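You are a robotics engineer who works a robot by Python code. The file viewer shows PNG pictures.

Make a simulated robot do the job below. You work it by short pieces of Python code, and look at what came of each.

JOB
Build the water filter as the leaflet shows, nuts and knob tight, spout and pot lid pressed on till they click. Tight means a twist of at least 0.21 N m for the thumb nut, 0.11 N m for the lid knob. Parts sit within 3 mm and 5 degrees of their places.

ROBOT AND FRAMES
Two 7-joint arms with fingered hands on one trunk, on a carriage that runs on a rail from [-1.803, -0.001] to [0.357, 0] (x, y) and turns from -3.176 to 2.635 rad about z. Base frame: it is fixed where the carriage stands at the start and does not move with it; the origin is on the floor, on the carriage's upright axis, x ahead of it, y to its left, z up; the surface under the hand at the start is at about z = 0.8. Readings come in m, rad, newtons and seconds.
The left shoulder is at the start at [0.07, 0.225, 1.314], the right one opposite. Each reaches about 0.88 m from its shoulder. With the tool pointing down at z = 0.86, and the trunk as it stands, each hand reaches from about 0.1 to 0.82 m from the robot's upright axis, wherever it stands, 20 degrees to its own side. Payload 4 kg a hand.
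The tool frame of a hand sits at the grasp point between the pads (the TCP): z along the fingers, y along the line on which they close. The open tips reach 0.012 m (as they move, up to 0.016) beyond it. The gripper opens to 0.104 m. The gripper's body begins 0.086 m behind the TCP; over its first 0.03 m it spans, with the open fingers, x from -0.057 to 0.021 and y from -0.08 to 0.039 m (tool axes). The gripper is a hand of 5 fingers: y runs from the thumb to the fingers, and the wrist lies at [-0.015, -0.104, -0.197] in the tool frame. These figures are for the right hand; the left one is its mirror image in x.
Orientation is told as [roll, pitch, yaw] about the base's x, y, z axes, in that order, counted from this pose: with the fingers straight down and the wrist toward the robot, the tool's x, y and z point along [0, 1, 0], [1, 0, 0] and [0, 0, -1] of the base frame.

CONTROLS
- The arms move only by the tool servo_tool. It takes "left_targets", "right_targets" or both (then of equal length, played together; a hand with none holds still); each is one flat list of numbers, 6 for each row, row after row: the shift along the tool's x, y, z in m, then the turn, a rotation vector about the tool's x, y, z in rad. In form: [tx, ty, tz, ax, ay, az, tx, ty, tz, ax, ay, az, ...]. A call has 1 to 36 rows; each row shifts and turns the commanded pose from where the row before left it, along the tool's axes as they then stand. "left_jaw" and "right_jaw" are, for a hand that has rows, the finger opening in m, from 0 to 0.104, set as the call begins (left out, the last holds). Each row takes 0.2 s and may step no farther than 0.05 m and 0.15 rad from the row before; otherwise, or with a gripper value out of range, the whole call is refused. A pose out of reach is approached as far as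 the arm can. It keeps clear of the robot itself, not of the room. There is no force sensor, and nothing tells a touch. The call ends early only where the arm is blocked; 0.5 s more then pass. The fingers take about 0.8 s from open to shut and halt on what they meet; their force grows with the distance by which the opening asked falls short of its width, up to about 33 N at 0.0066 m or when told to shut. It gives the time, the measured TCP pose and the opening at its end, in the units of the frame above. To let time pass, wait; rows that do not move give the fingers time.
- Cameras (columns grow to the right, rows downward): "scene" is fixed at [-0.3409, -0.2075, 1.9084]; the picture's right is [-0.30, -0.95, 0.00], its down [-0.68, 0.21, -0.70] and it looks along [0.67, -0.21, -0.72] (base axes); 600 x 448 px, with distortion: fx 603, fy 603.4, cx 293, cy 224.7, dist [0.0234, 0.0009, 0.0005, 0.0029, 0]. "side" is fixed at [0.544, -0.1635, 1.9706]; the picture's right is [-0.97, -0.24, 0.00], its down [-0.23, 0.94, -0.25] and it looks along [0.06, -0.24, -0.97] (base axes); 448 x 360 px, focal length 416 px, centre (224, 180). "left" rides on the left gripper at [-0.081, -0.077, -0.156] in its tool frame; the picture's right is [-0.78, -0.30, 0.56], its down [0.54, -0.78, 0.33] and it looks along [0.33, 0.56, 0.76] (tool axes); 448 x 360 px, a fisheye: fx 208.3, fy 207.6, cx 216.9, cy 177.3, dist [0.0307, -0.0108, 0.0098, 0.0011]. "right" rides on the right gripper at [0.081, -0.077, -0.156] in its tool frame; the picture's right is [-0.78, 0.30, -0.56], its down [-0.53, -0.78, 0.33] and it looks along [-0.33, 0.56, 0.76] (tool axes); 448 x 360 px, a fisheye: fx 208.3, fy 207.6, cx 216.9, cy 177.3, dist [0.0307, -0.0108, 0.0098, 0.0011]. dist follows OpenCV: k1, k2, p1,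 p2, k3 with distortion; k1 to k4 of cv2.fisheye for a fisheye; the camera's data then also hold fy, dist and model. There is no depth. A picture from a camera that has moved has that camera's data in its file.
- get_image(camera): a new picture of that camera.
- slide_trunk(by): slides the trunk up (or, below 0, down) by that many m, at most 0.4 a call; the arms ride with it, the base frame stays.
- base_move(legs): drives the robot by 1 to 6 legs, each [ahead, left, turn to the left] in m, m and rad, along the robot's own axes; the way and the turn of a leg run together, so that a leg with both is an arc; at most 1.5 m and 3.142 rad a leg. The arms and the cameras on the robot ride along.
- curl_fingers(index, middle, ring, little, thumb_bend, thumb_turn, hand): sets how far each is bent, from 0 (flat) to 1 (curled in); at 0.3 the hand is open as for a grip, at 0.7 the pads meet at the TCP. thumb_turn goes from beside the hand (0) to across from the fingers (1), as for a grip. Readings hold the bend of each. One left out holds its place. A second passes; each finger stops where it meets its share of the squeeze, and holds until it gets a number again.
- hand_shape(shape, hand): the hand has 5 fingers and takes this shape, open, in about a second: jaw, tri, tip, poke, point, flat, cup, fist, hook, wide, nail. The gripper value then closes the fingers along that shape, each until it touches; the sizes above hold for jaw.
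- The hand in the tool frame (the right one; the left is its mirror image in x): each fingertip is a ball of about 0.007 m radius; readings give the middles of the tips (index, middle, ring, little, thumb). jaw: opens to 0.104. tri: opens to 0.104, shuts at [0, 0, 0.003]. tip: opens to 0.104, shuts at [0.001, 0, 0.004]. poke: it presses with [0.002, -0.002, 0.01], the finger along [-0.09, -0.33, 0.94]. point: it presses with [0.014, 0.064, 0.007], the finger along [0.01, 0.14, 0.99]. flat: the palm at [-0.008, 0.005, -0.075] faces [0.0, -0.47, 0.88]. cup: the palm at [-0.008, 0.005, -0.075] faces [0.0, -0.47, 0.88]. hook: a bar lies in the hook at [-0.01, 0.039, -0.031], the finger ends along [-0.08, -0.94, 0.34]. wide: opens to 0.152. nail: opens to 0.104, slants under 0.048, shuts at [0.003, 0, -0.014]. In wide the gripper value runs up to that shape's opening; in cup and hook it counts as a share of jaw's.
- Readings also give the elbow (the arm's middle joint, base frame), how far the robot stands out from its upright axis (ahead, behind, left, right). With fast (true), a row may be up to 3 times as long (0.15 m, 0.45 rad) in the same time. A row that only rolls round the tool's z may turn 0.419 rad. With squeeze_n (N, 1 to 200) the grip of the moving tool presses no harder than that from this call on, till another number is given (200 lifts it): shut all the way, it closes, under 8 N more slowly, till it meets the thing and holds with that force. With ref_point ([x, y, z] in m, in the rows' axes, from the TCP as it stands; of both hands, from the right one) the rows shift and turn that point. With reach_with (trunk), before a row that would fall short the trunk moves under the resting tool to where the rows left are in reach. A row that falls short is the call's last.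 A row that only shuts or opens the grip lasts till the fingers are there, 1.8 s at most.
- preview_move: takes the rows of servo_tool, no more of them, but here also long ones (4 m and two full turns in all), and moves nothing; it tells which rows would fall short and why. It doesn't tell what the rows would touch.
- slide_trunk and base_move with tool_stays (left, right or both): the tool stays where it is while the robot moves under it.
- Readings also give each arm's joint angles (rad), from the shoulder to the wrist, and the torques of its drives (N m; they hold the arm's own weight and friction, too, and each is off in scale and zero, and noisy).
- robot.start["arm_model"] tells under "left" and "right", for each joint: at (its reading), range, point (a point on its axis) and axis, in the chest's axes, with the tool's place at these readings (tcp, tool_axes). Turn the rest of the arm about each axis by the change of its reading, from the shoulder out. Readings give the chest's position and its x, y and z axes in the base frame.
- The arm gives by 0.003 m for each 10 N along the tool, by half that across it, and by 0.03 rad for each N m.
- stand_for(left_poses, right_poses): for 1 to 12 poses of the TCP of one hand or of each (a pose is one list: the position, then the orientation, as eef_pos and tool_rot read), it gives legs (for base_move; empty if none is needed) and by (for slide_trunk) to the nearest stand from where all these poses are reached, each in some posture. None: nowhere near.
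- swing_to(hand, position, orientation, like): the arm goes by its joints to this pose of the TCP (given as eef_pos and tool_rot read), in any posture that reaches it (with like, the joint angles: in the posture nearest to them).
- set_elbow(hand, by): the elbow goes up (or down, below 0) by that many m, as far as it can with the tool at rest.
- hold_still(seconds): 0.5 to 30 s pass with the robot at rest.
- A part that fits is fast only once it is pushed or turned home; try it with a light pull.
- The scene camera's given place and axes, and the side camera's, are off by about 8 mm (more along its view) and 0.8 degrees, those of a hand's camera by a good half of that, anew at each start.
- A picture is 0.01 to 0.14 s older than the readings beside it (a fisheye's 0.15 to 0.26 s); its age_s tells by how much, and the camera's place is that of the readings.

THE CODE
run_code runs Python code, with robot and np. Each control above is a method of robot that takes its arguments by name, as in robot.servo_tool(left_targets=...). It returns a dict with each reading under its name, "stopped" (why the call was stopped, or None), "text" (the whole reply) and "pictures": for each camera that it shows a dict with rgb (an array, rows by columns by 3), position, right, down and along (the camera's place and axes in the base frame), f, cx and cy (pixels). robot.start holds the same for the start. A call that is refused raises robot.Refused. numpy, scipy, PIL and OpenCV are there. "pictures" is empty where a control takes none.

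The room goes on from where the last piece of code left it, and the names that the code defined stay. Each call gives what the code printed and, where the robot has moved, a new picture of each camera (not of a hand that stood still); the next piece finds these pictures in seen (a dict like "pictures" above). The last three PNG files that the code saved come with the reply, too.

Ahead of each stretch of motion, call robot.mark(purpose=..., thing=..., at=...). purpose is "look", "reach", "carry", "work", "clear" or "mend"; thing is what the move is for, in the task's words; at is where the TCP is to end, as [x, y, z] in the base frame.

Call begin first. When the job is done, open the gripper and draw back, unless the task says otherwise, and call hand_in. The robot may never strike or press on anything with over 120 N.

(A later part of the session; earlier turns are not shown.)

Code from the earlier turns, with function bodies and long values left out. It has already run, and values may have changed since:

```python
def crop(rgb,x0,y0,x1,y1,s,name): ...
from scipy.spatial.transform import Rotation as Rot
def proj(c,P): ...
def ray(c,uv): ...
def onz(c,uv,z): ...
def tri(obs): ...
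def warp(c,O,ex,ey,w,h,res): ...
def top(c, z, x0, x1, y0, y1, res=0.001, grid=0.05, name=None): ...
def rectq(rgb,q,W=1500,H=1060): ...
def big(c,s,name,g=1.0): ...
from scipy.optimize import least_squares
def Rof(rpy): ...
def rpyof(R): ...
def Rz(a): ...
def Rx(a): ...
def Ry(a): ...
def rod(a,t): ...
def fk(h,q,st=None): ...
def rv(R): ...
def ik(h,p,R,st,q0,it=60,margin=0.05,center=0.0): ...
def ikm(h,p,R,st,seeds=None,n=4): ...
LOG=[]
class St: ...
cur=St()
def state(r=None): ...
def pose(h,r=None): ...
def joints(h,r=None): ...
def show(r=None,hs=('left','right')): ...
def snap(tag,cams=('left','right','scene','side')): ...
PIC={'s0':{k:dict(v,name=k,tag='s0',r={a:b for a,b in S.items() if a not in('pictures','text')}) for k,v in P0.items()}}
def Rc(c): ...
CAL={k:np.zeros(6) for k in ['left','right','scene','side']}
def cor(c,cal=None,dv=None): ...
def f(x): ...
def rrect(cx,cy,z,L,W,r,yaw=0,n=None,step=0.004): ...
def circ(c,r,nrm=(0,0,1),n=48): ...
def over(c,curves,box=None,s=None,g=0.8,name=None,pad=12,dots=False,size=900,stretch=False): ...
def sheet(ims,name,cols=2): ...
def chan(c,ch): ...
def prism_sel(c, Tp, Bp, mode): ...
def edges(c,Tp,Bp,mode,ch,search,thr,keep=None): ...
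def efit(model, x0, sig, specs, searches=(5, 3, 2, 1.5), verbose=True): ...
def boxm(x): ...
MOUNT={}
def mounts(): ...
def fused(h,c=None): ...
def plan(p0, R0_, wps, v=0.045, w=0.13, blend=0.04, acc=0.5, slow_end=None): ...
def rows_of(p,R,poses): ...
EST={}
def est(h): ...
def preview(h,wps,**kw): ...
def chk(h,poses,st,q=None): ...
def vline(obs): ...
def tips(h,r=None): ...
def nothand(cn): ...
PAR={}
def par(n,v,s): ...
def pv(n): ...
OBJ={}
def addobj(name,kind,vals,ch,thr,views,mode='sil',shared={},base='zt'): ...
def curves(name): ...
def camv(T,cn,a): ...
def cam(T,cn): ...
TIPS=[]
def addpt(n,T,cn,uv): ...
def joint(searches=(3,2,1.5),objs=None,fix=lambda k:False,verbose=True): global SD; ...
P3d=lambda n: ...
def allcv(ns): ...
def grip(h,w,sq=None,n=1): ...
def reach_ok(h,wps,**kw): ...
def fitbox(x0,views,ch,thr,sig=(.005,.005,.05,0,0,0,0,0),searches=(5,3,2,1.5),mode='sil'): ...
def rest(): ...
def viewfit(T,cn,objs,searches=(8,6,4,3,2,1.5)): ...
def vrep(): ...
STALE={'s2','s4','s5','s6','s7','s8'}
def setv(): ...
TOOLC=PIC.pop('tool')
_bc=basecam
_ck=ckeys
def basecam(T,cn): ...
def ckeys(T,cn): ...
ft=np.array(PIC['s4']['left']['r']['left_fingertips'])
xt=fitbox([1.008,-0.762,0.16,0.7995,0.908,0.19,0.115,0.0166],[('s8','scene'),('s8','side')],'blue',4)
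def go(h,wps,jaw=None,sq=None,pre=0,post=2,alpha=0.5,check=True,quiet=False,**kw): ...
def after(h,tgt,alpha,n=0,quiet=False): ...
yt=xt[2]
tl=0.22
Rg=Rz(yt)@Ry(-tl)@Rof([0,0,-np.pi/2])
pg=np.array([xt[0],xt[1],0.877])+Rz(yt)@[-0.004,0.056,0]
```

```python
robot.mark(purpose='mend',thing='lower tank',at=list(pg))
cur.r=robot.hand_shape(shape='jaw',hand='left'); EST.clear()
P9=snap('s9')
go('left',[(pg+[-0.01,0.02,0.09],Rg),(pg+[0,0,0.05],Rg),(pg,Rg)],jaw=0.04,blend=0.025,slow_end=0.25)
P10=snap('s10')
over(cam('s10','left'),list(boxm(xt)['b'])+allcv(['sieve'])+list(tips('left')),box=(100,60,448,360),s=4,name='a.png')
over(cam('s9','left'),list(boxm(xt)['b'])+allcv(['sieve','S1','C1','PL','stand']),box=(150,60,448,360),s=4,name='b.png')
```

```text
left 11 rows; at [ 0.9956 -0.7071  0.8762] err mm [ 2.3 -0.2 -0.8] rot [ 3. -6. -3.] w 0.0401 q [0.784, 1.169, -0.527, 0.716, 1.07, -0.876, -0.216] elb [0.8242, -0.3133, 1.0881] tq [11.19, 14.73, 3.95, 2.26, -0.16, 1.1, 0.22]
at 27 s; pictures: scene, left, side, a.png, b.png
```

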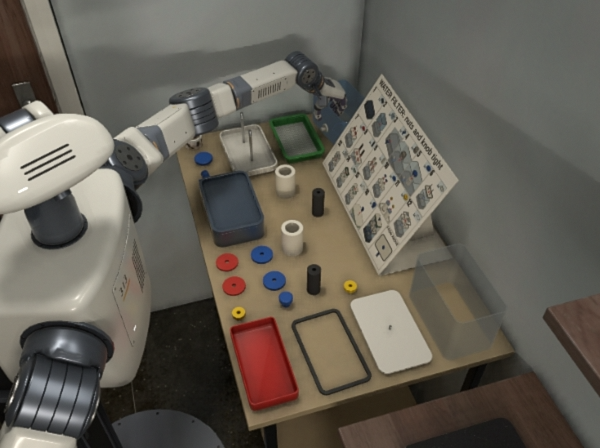

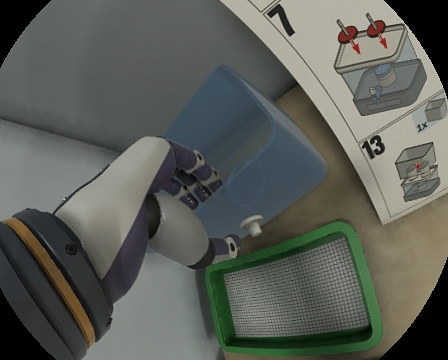

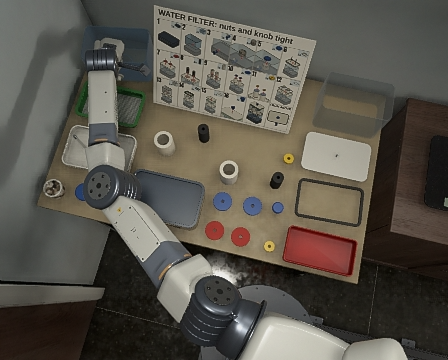

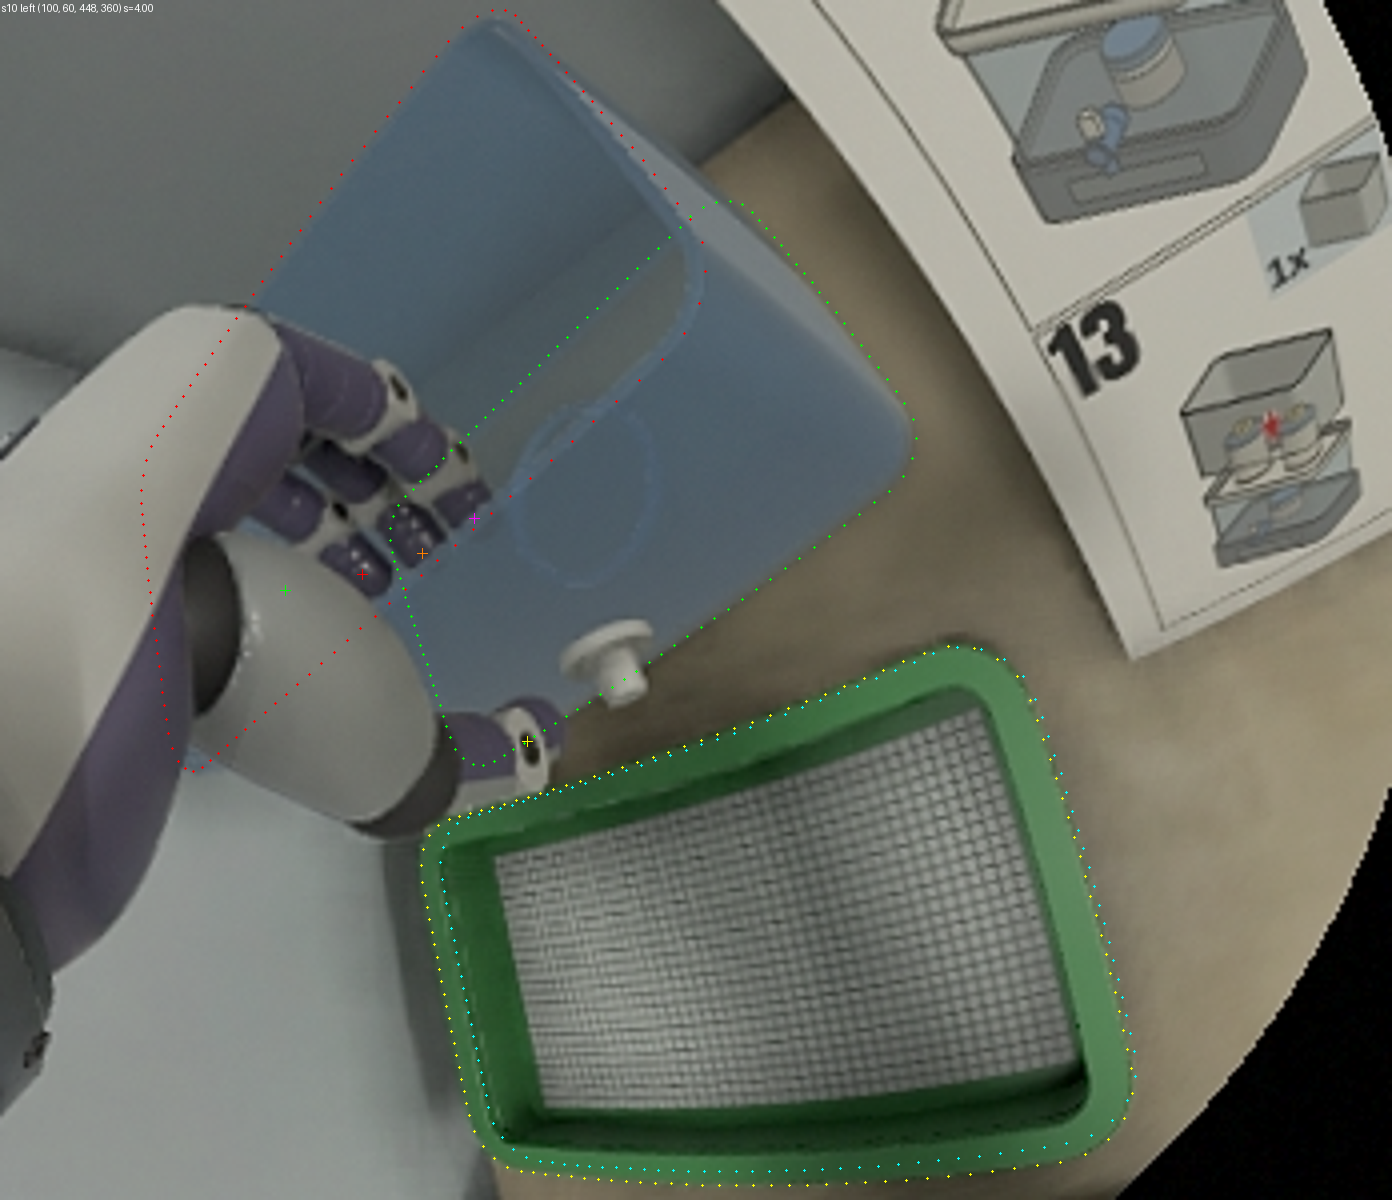

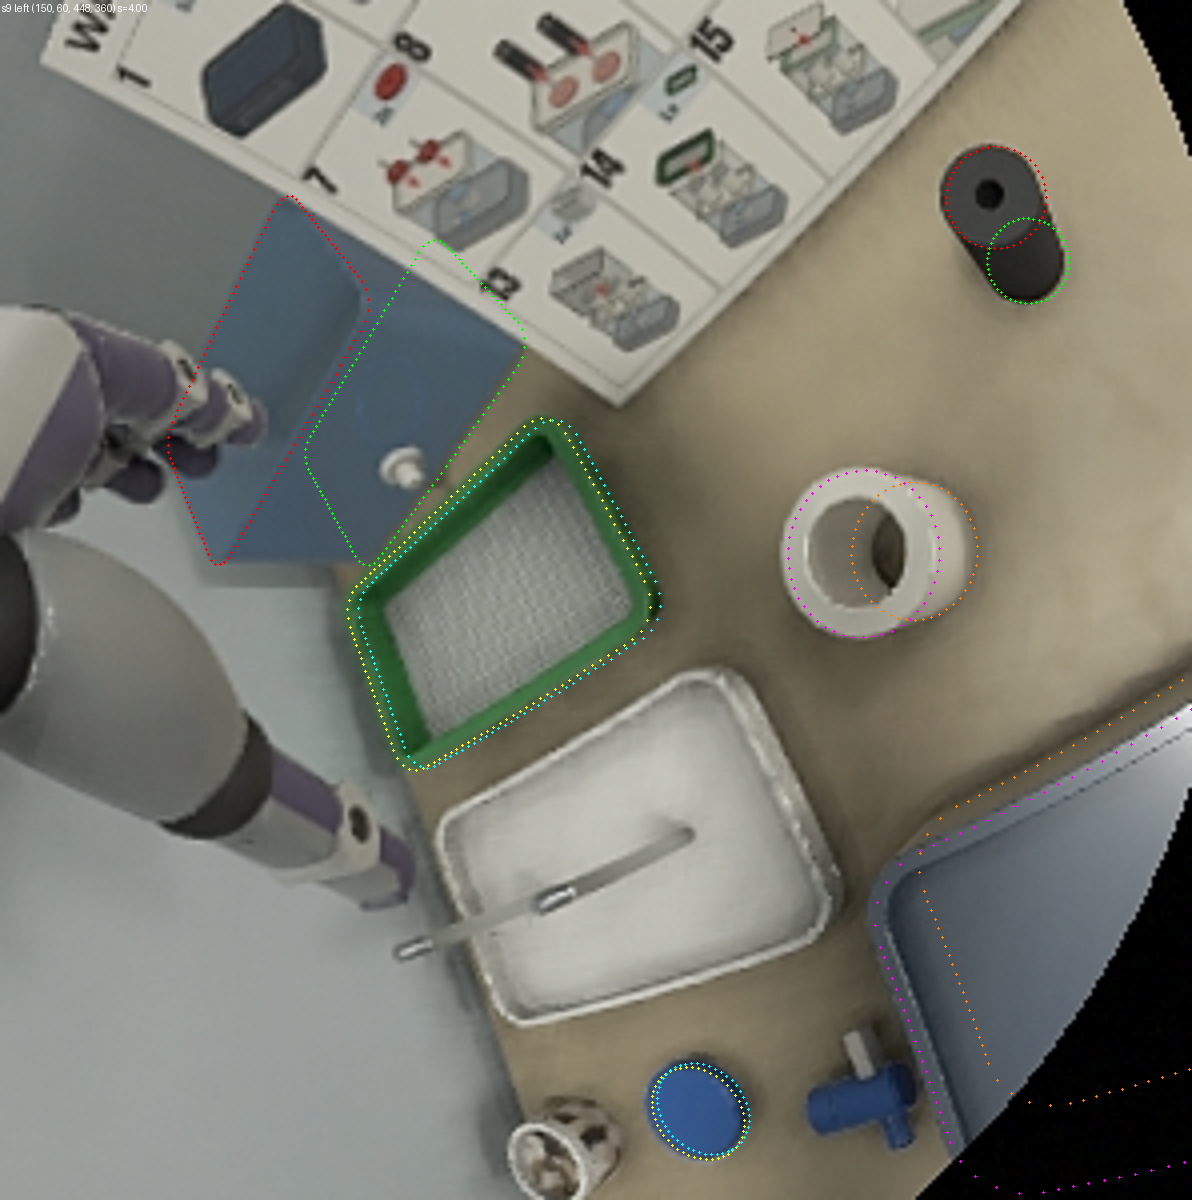

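```python
for n in ['sieve','S1','C1','PL','stand']: OBJ[n]['views'].append(('s9','left'))
OBJ['sieve']['views'].append(('s10','left'))
addobj('tank2','box',[xt[0],xt[1],xt[2],0,0,0,0],'blue',4,[('s8','scene'),('s8','side'),('s9','left'),('s10','left')],shared={k:'tank.'+k for k in ['h','L','W','r']},base='tank.z0')
for n,uv in dict(TL=(40,62),BL=(620,407)).items(): addpt(n,'s9','left',np.array(uv)/4-0.5+[150,60])
addpt('BL','s10','left',np.array((1133,659))/4-0.5+[100,60])
ckeys('s10','left'); setv(); joint(searches=(3,2,1.5)); vrep()
grip('left',0.0,sq=200)
robot.mark(purpose='carry',thing='lower tank',at=[0.755,-0.31,0.925])
p,R=est('left')
go('left',[(p+[0,0.003,0.032],R)],v=0.02,post=3)
print(cur.r['left_fingertips'])
P11=snap('s11')
over(cam('s11','left'),allcv(['tank2']),box=(100,60,448,360),s=4,name='a.png')
```

```text
left [-0.0018  0.0014  0.0036  0.002  -0.0009  0.0006] [0.0005 0.0005 0.0008 0.001  0.0009 0.0011]
right [-0.0003 -0.0008  0.003   0.0011  0.0074 -0.0047] [0.0008 0.0007 0.0008 0.0012 0.0012 0.0013]
scene [-0.0067  0.0001 -0.0104 -0.0117 -0.0055 -0.0005] [0.0017 0.0017 0.0017 0.001  0.0011 0.0012]
side [-0.0019 -0.0007 -0.0061  0.0071  0.0087  0.0067] [0.0021 0.0024 0.0013 0.002  0.0017 0.0012]
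TL [ 0.8778 -0.8063  1.0629]
BL [ 0.8787 -0.655   0.8029]
BR [ 0.4565 -0.651   0.8033]
TR [ 0.4557 -0.8033  1.0633]
rod1 [ 1.0289 -0.4651  0.9102]
rod2 [ 0.941  -0.4679  0.9124]
T1 [ 1.1193 -0.2709  0.7948]
R1 [ 0.603  -0.3174  0.0028  0.0264  0.7996] sd [0.6 0.5 0.4 0.1 1. ]
R2 [ 0.5276 -0.3172  0.0028  0.0264  0.7996] sd [0.6 0.5 0.4 0.1 1. ]
B1 [ 0.6005 -0.4039  0.0046  0.0266  0.7996] sd [0.6 0.5 0.4 0.1 1. ]
B2 [ 0.514  -0.411   0.0046  0.0266  0.7996] sd [0.5 0.5 0.4 0.1 1. ]
N1 [ 0.4444 -0.309   0.0044  0.0142  0.8062] sd [0.6 0.5 1.  0.2 1.1]
N2 [ 0.4411 -0.5732  0.0044  0.0142  0.8062] sd [0.5 0.6 1.  0.2 1.1]
S1 [ 0.8013 -0.5238  0.0685  0.0256  0.8037] sd [0.7 0.6 0.5 0.1 1. ]
S2 [ 0.6012 -0.482   0.0685  0.0256  0.8037] sd [0.5 0.5 0.5 0.1 1. ]
C1 [ 0.7    -0.5812  0.0713  0.016   0.7996] sd [0.6 0.6 0.4 0.1 1. ]
C2 [ 0.4636 -0.4912  0.0713  0.016   0.7996] sd [0.5 0.5 0.4 0.1 1. ]
PL [ 0.9937 -0.3373  0.0047  0.0251  0.8061] sd [1.  0.7 0.7 0.2 1.1]
stand [ 0.7563 -0.3663  0.0002  0.0571  0.2059  0.1288  0.0259  0.7988] sd [0.7 0.5 2.1 0.6 0.4 0.4 0.6 1. ]
tank [ 1.0081 -0.7611  0.1654  0.1091  0.1895  0.1146  0.0168  0.7984] sd [0.8 0.8 2.2 0.4 0.5 0.4 0.4 0.9]
sieve [ 0.9989 -0.6152 -0.0012  0.0087  0.1926  0.1179  0.018   0.8147] sd [0.8 0.7 1.7 0.5 0.5 0.3 0.4 0.9]
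red [ 0.3055 -0.3287 -0.0025  0.0233  0.1907  0.1003  0.0105  0.8048] sd [0.6 0.6 2.1 1.4 0.6 0.3 0.7 1.3]
lid [ 0.3051 -0.6131 -0.0023  0.0023  0.1952  0.1189  0.0189  0.8069] sd [0.5 0.6 2.6 1.  0.5 0.5 0.7 1.2]
tank2 [ 1.0071 -0.7627  0.1703  0.1091  0.1895  0.1146  0.0168  0.7984] sd [0.8 0.9 2.9 0.4 0.5 0.4 0.4 0.9]
median res 0.0976559756226294 bad [(('S2', 's0', 'right'), 14, 1.1), (('T1', 's0', 'right'), 2, 0.76), (('tip', 'tool', 'left'), 2, 0.81)]
s0 left [-0.1 -0.1  0.2] [-0.3 -0.2 -0.8]
s0 right [-0.   0.4 -0.4] [ 0.3 -0.1 -0. ]
s1 left [ 0.3 -0.3 -0.3] [-0.2 -0.1 -1. ]
s1 right [-0.3 -0.3  0.4] [-0.3  0.4  0.1]
s2 left [-1.7 -0.8  3.2] [ 5.4  0.8 17.3]
s3 left [0.7 0.  0. ] [-0.  -1.1  0.2]
s4 left [-1.   1.8  0.3] [-0.9  4.8  1.1]
s5 left [ 0.5 -1.7  0.5] [-0.8  0.3  1.7]
s6 left [ 0.  -0.7 -0.9] [-4.1 -0.9  1.3]
s8 left [ 5.1 -2.9 -0.5] [-2.4 -1.8  5. ]
s9 left [-0.3  0.6 -0.7] [0.5 1.1 1.2]
s10 left [-0.3 -0.3  0.3] [-0.3 -0.3  0. ]
left grip w 0.0013 tips [[-0.0058, 0.0053, 0.0038], [0.0112, 0.0049, 0.0038], [0.0284, 0.0044, 0.0006], [0.0434, 0.0062, -0.0119], [0.0, -0.0113, 0.0028]] bend [0.7, 0.71, 0.71, 0.71, 0.67, 1.0] pos [0.9957, -0.7075, 0.8768] None
left 6 rows; at [ 0.9943 -0.7041  0.9084] err mm [-0.2 -0.  -0.2] rot [ 1.  2. -2.] w 0.0002 q [0.799, 1.215, -0.513, 0.784, 1.07, -0.942, -0.192] elb [0.8339, -0.3067, 1.0991] tq [13.47, 14.04, 5.19, 1.34, -0.13, 1.34, 0.13]
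[[-0.0064, 0.007, 0.0034], [0.0091, 0.0051, 0.0029], [0.027, 0.0016, -0.0009], [0.0423, 0.0019, -0.0115], [-0.0017, -0.0057, 0.0022]]
at 31 s; pictures: scene, left, side, a.png
```

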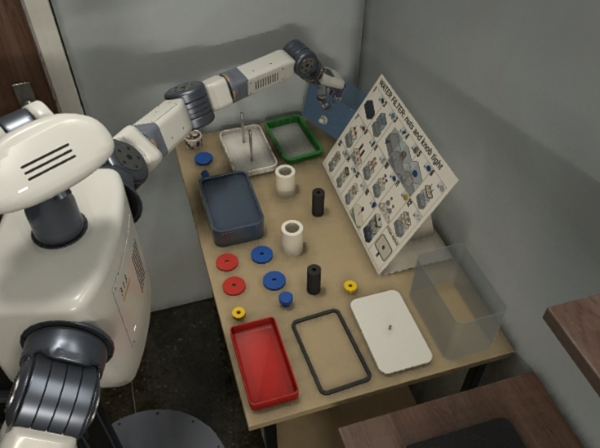

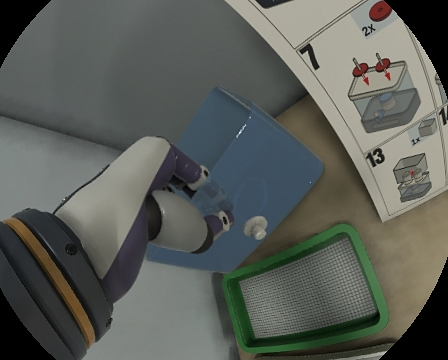

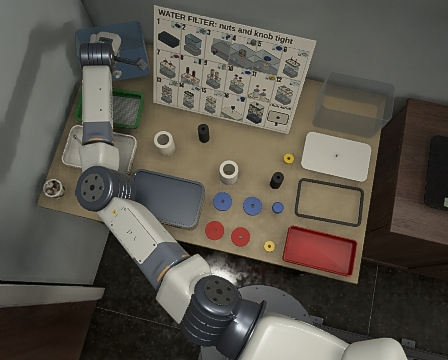

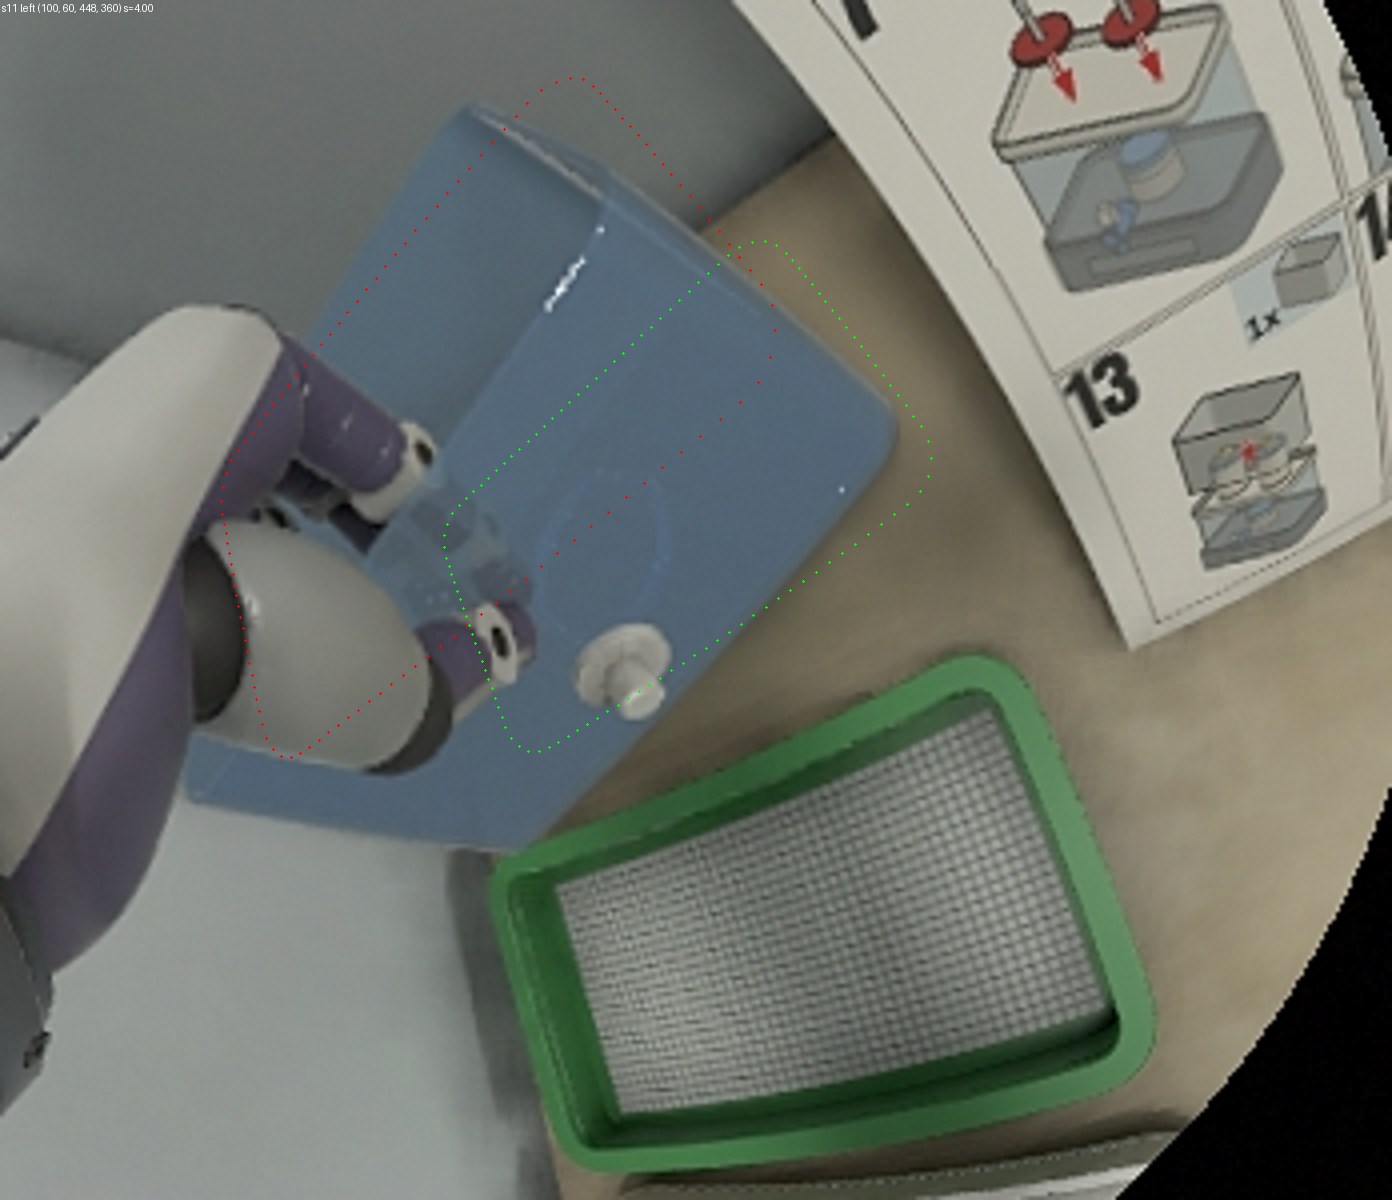

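```python
TK=dict(L=0.1895,W=0.1146,H=0.1085,r=0.0168)
def body(p,R,P): return np.asarray(p)+np.asarray(P)@R.T
def box6(D):
    T_=rrect(0,0,D['H'],D['L'],D['W'],D['r']); B_=rrect(0,0,0,D['L'],D['W'],D['r'])
    def m(x):
        R=Rot.from_rotvec(x[3:6]).as_matrix(); return {'b':(body(x[:3],R,T_),body(x[:3],R,B_))}
    return m
tank6=box6(TK)
def pnp(model_pts,obs,x0):
    def f(x):
        R=Rot.from_rotvec(x[3:6]).as_matrix(); return np.concatenate([proj(c,body(x[:3],R,model_pts[i]))-np.array(uv) for c,i,uv in obs])
    s=least_squares(f,x0,x_scale=0.01); return s.x,s.fun
# nipple in the tank's frame from the earlier views
c10,c9=cam('s10','left'),cam('s9','left')
tp2=np.array([pv('tank2.x'),pv('tank2.y'),0.7995]); Rt2=Rz(pv('tank2.yaw'))
pn,res=tri([(c10,np.array((628,694))/4-0.5+[100,60]),(c9,np.array((413,477))/4-0.5+[150,60])]); print('nipple tip',Rt2.T@(pn-tp2),res)
c=cam('s11','left')
L2,W2=TK['L']/2-0.005,TK['W']/2-0.005
mp_=np.array([[-L2,-W2,TK['H']],[-L2,W2,TK['H']],[-L2,W2,0],[L2,W2,0],[L2,W2,TK['H']],Rt2.T@(pn-tp2)])
uv=np.array([(470,102),(607,190),(897,425),(530,848),(190,800),(642,700)])/4-0.5+[100,60]
x6,res=pnp(mp_,[(c,i,uv[i]) for i in range(6)],np.r_[1.007,-0.75,0.81,0.4,0,0.16]); print(x6,res)
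x6=efit(tank6,x6,[.01]*3+[.1]*3,[(cam('s11',k),'b','sil','blue',4,nothand(k)) for k in ['left','scene','side']],searches=(6,4,2,1.5))
Rk=Rot.from_rotvec(x6[3:]).as_matrix(); p,R=est('left')
print('euler',Rot.from_matrix(Rk).as_euler('xyz'),'lowest',tank6(x6)['b'][1][:,2].min(),'tcp in tank',Rk.T@(p-x6[:3]),'tool axes in tank\n',Rk.T@R)
sheet([over(cam('s11',k),tank6(x6)['b'],size=700) for k in ['left','scene','side']],'a.png')
ct=cam('tool','left')
def onplane(c,uv,p0,n):
    d=ray(c,uv); return c['position']+d*((np.array(p0)-c['position'])@n)/(d@n)
for nm,u in dict(PIP=(425,452),DIP=(488,525),MCP=(285,345),thumbIP=(500,640)).items(): print(nm,onplane(ct,np.array(u)/4-0.5+[100,60],[-0.014 if nm!='thumbIP' else -0.009,0,0],np.array([1.,0,0])))
```

```text
nipple tip [-0.0059  0.0751  0.0366] [array([ 0.8, -0.6]), array([-0.3,  0.3])]
[ 1.0074 -0.7387  0.8208  0.2515  0.06    0.4002] [-1.4273  0.5672 -0.9208  0.7071  2.6184  0.1    -4.1741  0.7822  1.5907 -0.545   1.9874 -1.564 ]
x [ 1.0124 -0.7392  0.8219  0.2433  0.0253  0.4235] 
sd [0.0003 0.0005 0.0005 0.0077 0.0039 0.003 ] 
 [('s11', 'left', 'b', 85, 0.06), ('s11', 'scene', 'b', 78, 0.23), ('s11', 'side', 'b', 117, 0.19)]
euler [ 0.2414 -0.0262  0.4224] lowest 0.8062123941238 tcp in tank [0.0002 0.059  0.0746] tool axes in tank
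 [[ 0.9487 -0.254   0.1881]
 [-0.1941 -0.9379 -0.2876]
 [ 0.2494  0.2364 -0.9391]]
PIP [-0.014   0.0283 -0.0268]
DIP [-0.014   0.0152 -0.0097]
MCP [-0.014   0.0358 -0.0666]
thumbIP [-0.009  -0.0115 -0.0131]
at 31 s; pictures: a.png
```

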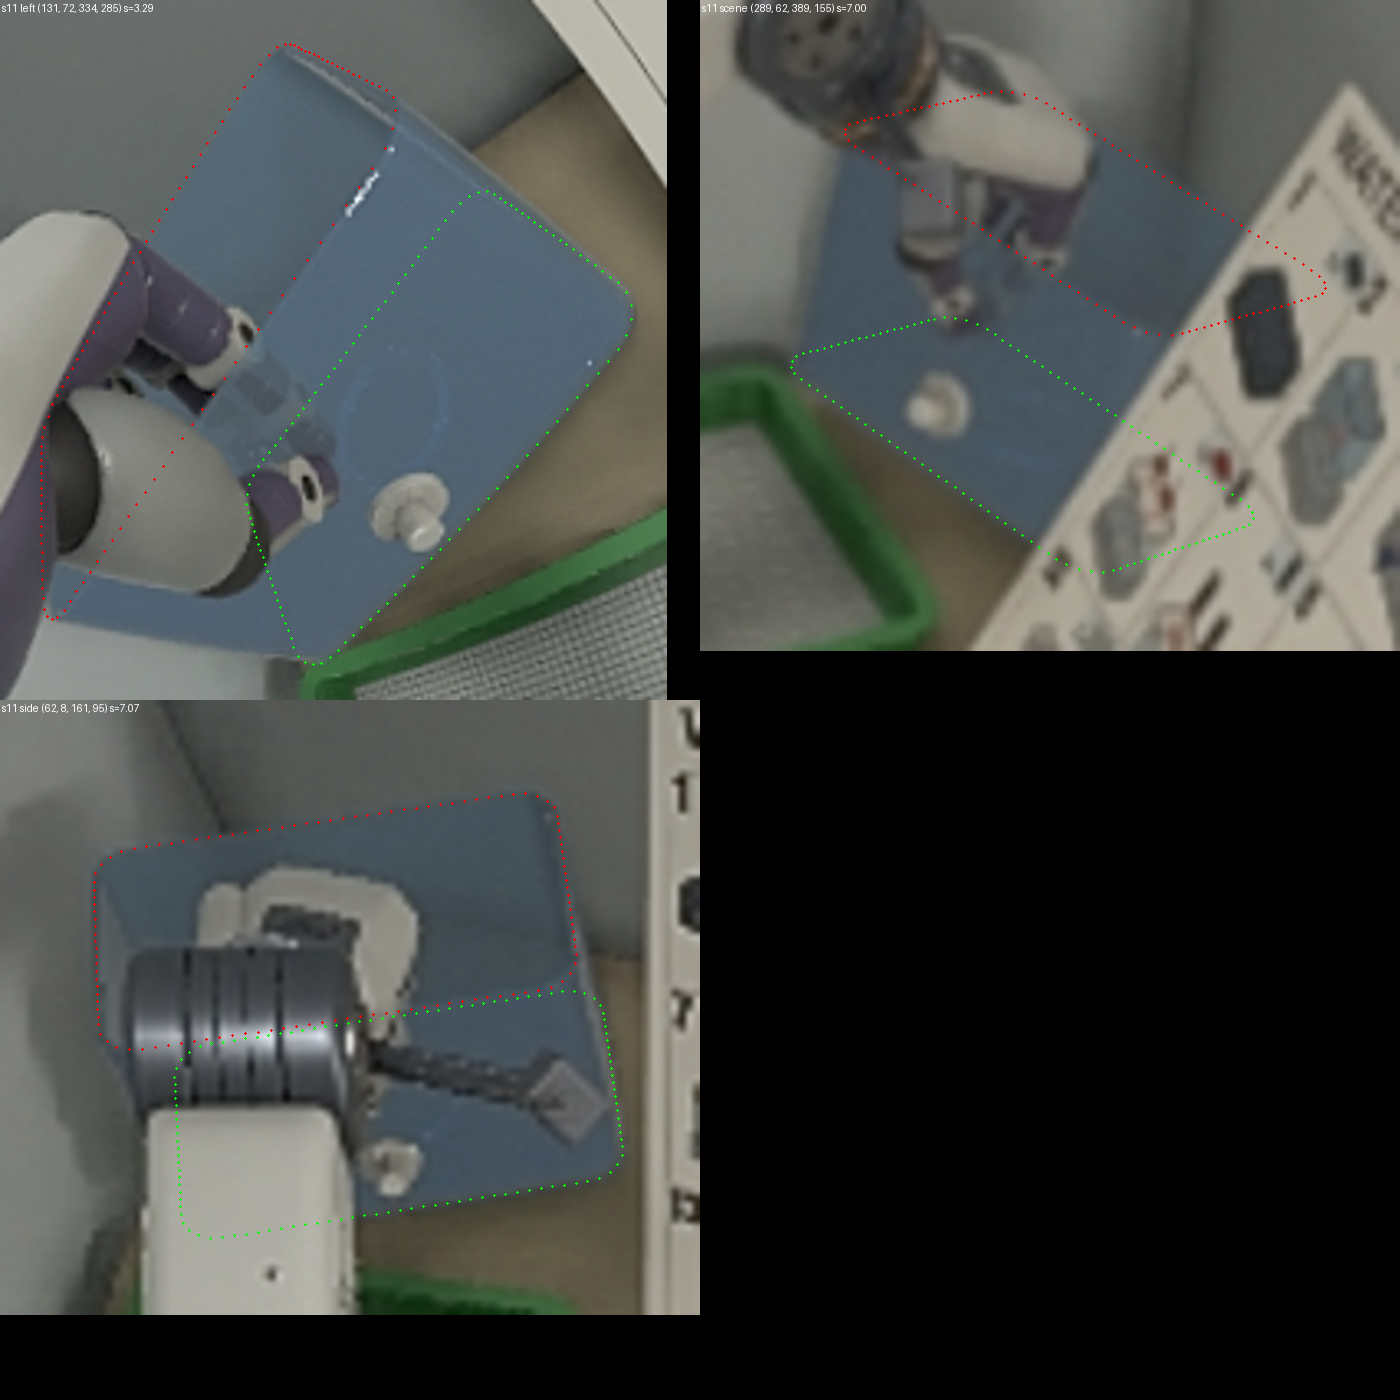

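```python
G_R=Rk.T@R; G_p=Rk.T@(p-x6[:3])
go('left',[(p+[0.002,0.012,0.035],Rz(0.33)@Rx(0.17)@G_R),(p+[0.002,0.04,0.10],Rz(0.2)@Rx(0.04)@G_R),(np.array([0.985,-0.60,1.035]),Rz(0.1)@G_R),(np.array([0.87,-0.52,1.035]),Rz(0.05)@G_R)],v=0.03,w=0.08,post=4)
print(cur.r['left_fingertips'])
P12=snap('s12')
def held(h,Gp,GR):
    p,R=fused(h); Rk=R@GR.T; return np.r_[p-Rk@Gp,rv(Rk)]
x6=held('left',G_p,G_R)
over(cam('s12','left'),tank6(x6)['b'],box=(100,60,448,360),s=4,name='a.png')
```

```text
left 16 rows; at [ 0.8671 -0.5202  1.0346] err mm [-2.9 -0.2 -0.4] rot [-4. -6.  3.] w 0.0002 q [0.48, 2.325, -1.091, 1.997, 2.096, -0.031, -0.332] elb [0.8276, -0.1025, 1.3752] tq [2.95, 14.28, 6.19, -5.26, 0.1, 1.57, 0.22]
[[-0.006, 0.0058, 0.0035], [0.0096, 0.0041, 0.0023], [0.027, 0.0016, -0.0009], [0.0423, 0.0019, -0.0115], [-0.0017, -0.0057, 0.0022]]
at 34 s; pictures: scene, left, side, a.png
```

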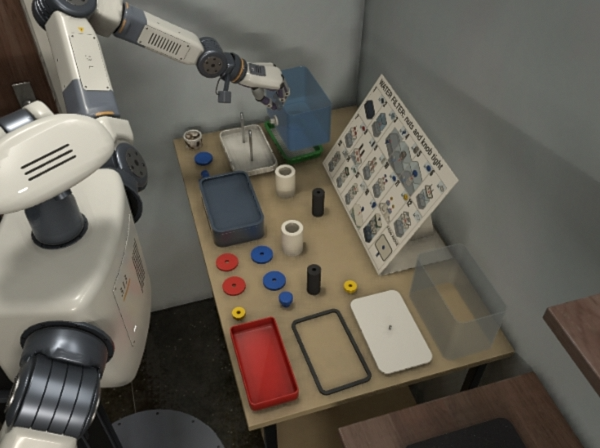

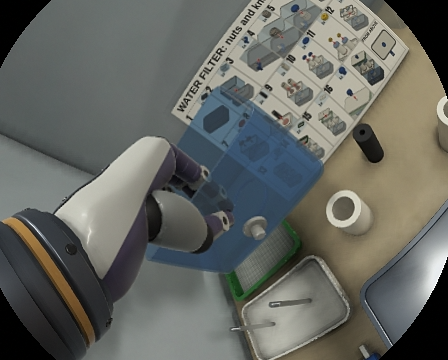

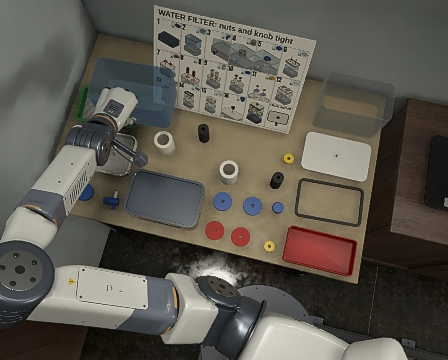

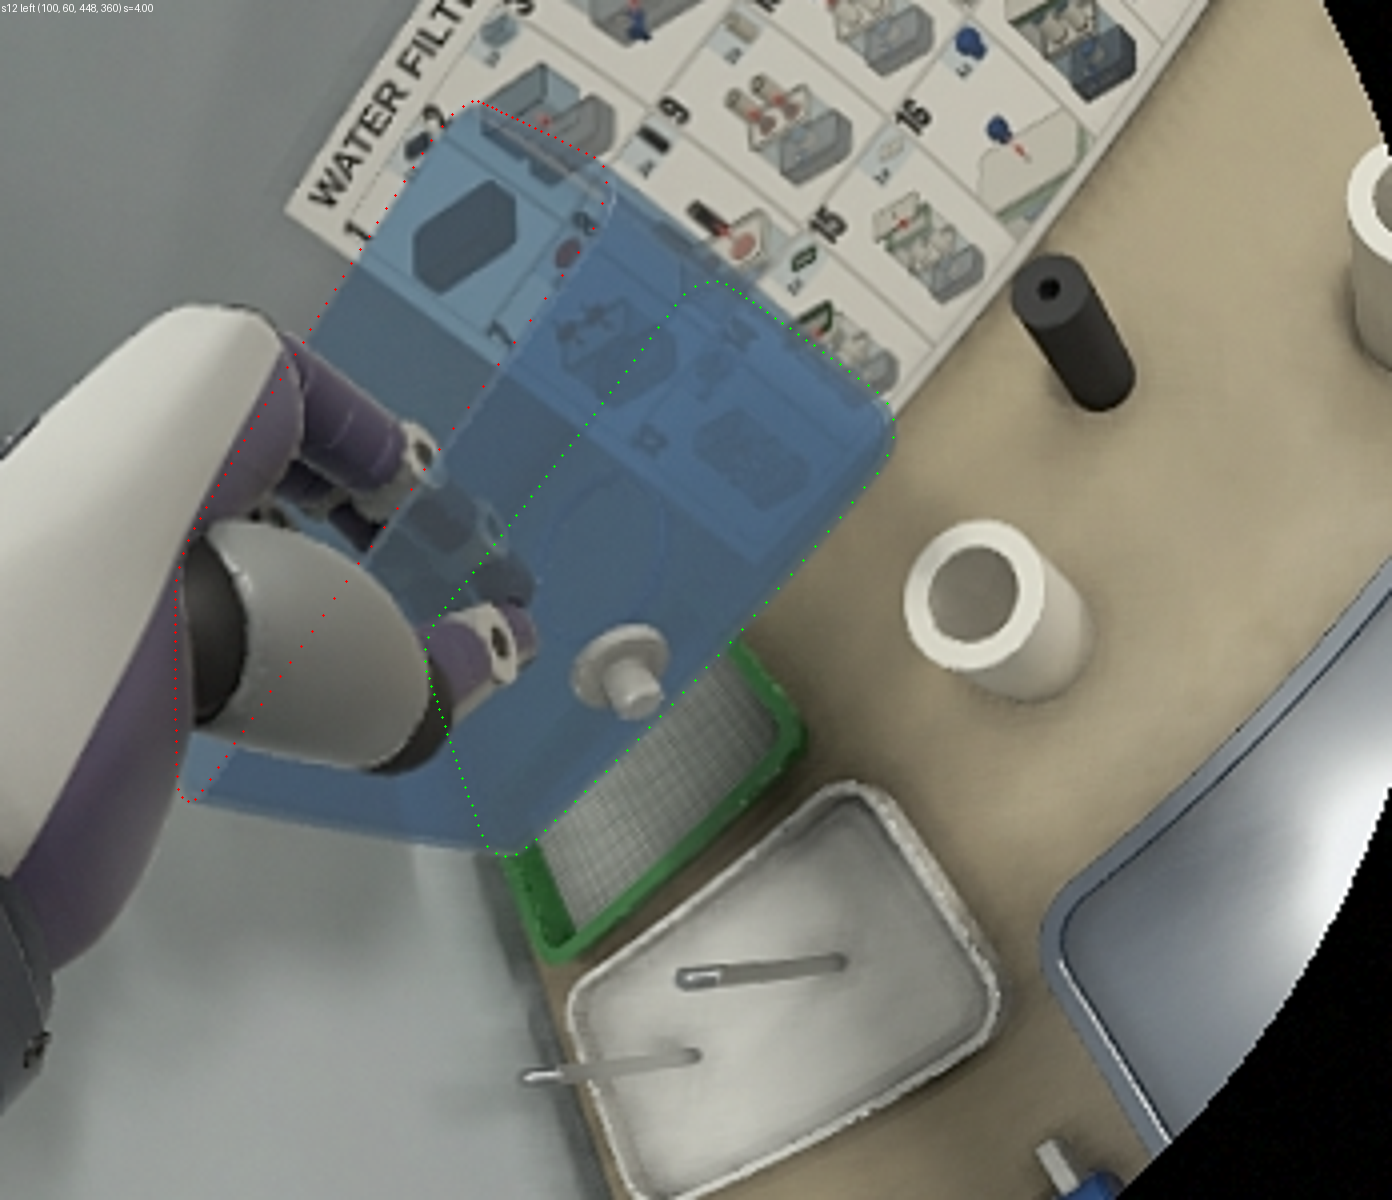

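```python
x6=efit(tank6,x6,[.003]*3+[.03]*3,[(cam('s12',k),'b','sil','blue',4,nothand(k)) for k in ['left','scene','side']],searches=(3,2,1.5))
Rk=Rot.from_rotvec(x6[3:]).as_matrix(); p,R=fused('left'); print(Rk.T@(p-x6[:3]),G_p,rv(Rk.T@R@G_R.T))
def cylseg(p0,ax,a,b,r,n=32): ax=np.array(ax,float); return (circ(np.array(p0)+ax*b,r,ax,n),circ(np.array(p0)+ax*a,r,ax,n))
def nipm(x,x6=x6):
    Rk=Rot.from_rotvec(x6[3:]).as_matrix(); p0=x6[:3]+Rk@[x[0],TK['W']/2,x[1]]; ax=Rk[:,1]
    return {'f':cylseg(p0,ax,0,x[2],x[3]),'n':cylseg(p0,ax,x[2],x[4],x[5])}
xn=np.array([0,0.0366,0.004,0.0145,0.018,0.007])
xk10=np.r_[pv('tank2.x'),pv('tank2.y'),pv('tank.z0'),0,0,pv('tank2.yaw')]; xk5=np.r_[pv('tank.x'),pv('tank.y'),pv('tank.z0'),0,0,pv('tank.yaw')]
def nipall(x):
    d={}
    for t,k in [('a',x6),('b',xk10),('c',xk5)]:
        for n,v in nipm(x,k).items(): d[n+t]=v
    return d
vv=[('s12','left','a'),('s10','left','b'),('s9','left','b'),('s5','left','c'),('s6','left','c')]
xn=efit(nipall,xn,[.003,.003,.002,.002,.003,.001],[(cam(T,k),'f'+t,'sil',(1,0,0),8) for T,k,t in vv]+[(cam(T,k),'n'+t,'sil',(1,0,0),8) for T,k,t in vv],searches=(4,2,1.5))
M=nipall(xn)
sheet([over(cam(T,k),list(M['f'+t])+list(M['n'+t]),size=450,pad=5) for T,k,t in vv],'a.png',cols=3)
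pt=np.array([[0.905,-0.33,0.81]])
sheet([over(cam(T,k),[pt+[-.03,-.035,0],pt+[.035,.03,0],pt+[-.03,.03,0],pt+[.035,-.035,0]],size=600,pad=3) for T,k in [('s9','left'),('s0','side'),('s1','left'),('s0','left'),('s12','scene')]],'b.png',cols=3)
```

```text
x [ 0.8713 -0.5792  0.9597 -0.0073 -0.0143  0.0605] 
sd [0.0002 0.0003 0.0002 0.0045 0.0026 0.0025] 
 [('s12', 'left', 'b', 80, 0.08), ('s12', 'scene', 'b', 123, 0.08), ('s12', 'side', 'b', 140, 0.12)]
[0.0004 0.0585 0.0754] [0.0002 0.059  0.0746] [ 0.0033  0.0082 -0.0074]
x [-0.0006  0.0356  0.0001  0.01    0.0161  0.0081] 
sd [0.0003 0.0003 0.0002 0.0003 0.0001 0.0002] 
 [('s12', 'left', 'fa', 19, 0.77), ('s10', 'left', 'fb', 28, 0.83), ('s9', 'left', 'fb', 28, 0.45), ('s5', 'left', 'fc', 17, 0.48), ('s6', 'left', 'fc', 18, 1.13), ('s12', 'left', 'na', 29, 0.35), ('s10', 'left', 'nb', 27, 0.41), ('s9', 'left', 'nb', 37, 0.81), ('s5', 'left', 'nc', 34, 0.17), ('s6', 'left', 'nc', 29, 0.21)]
at 34 s; pictures: a.png, b.png
```

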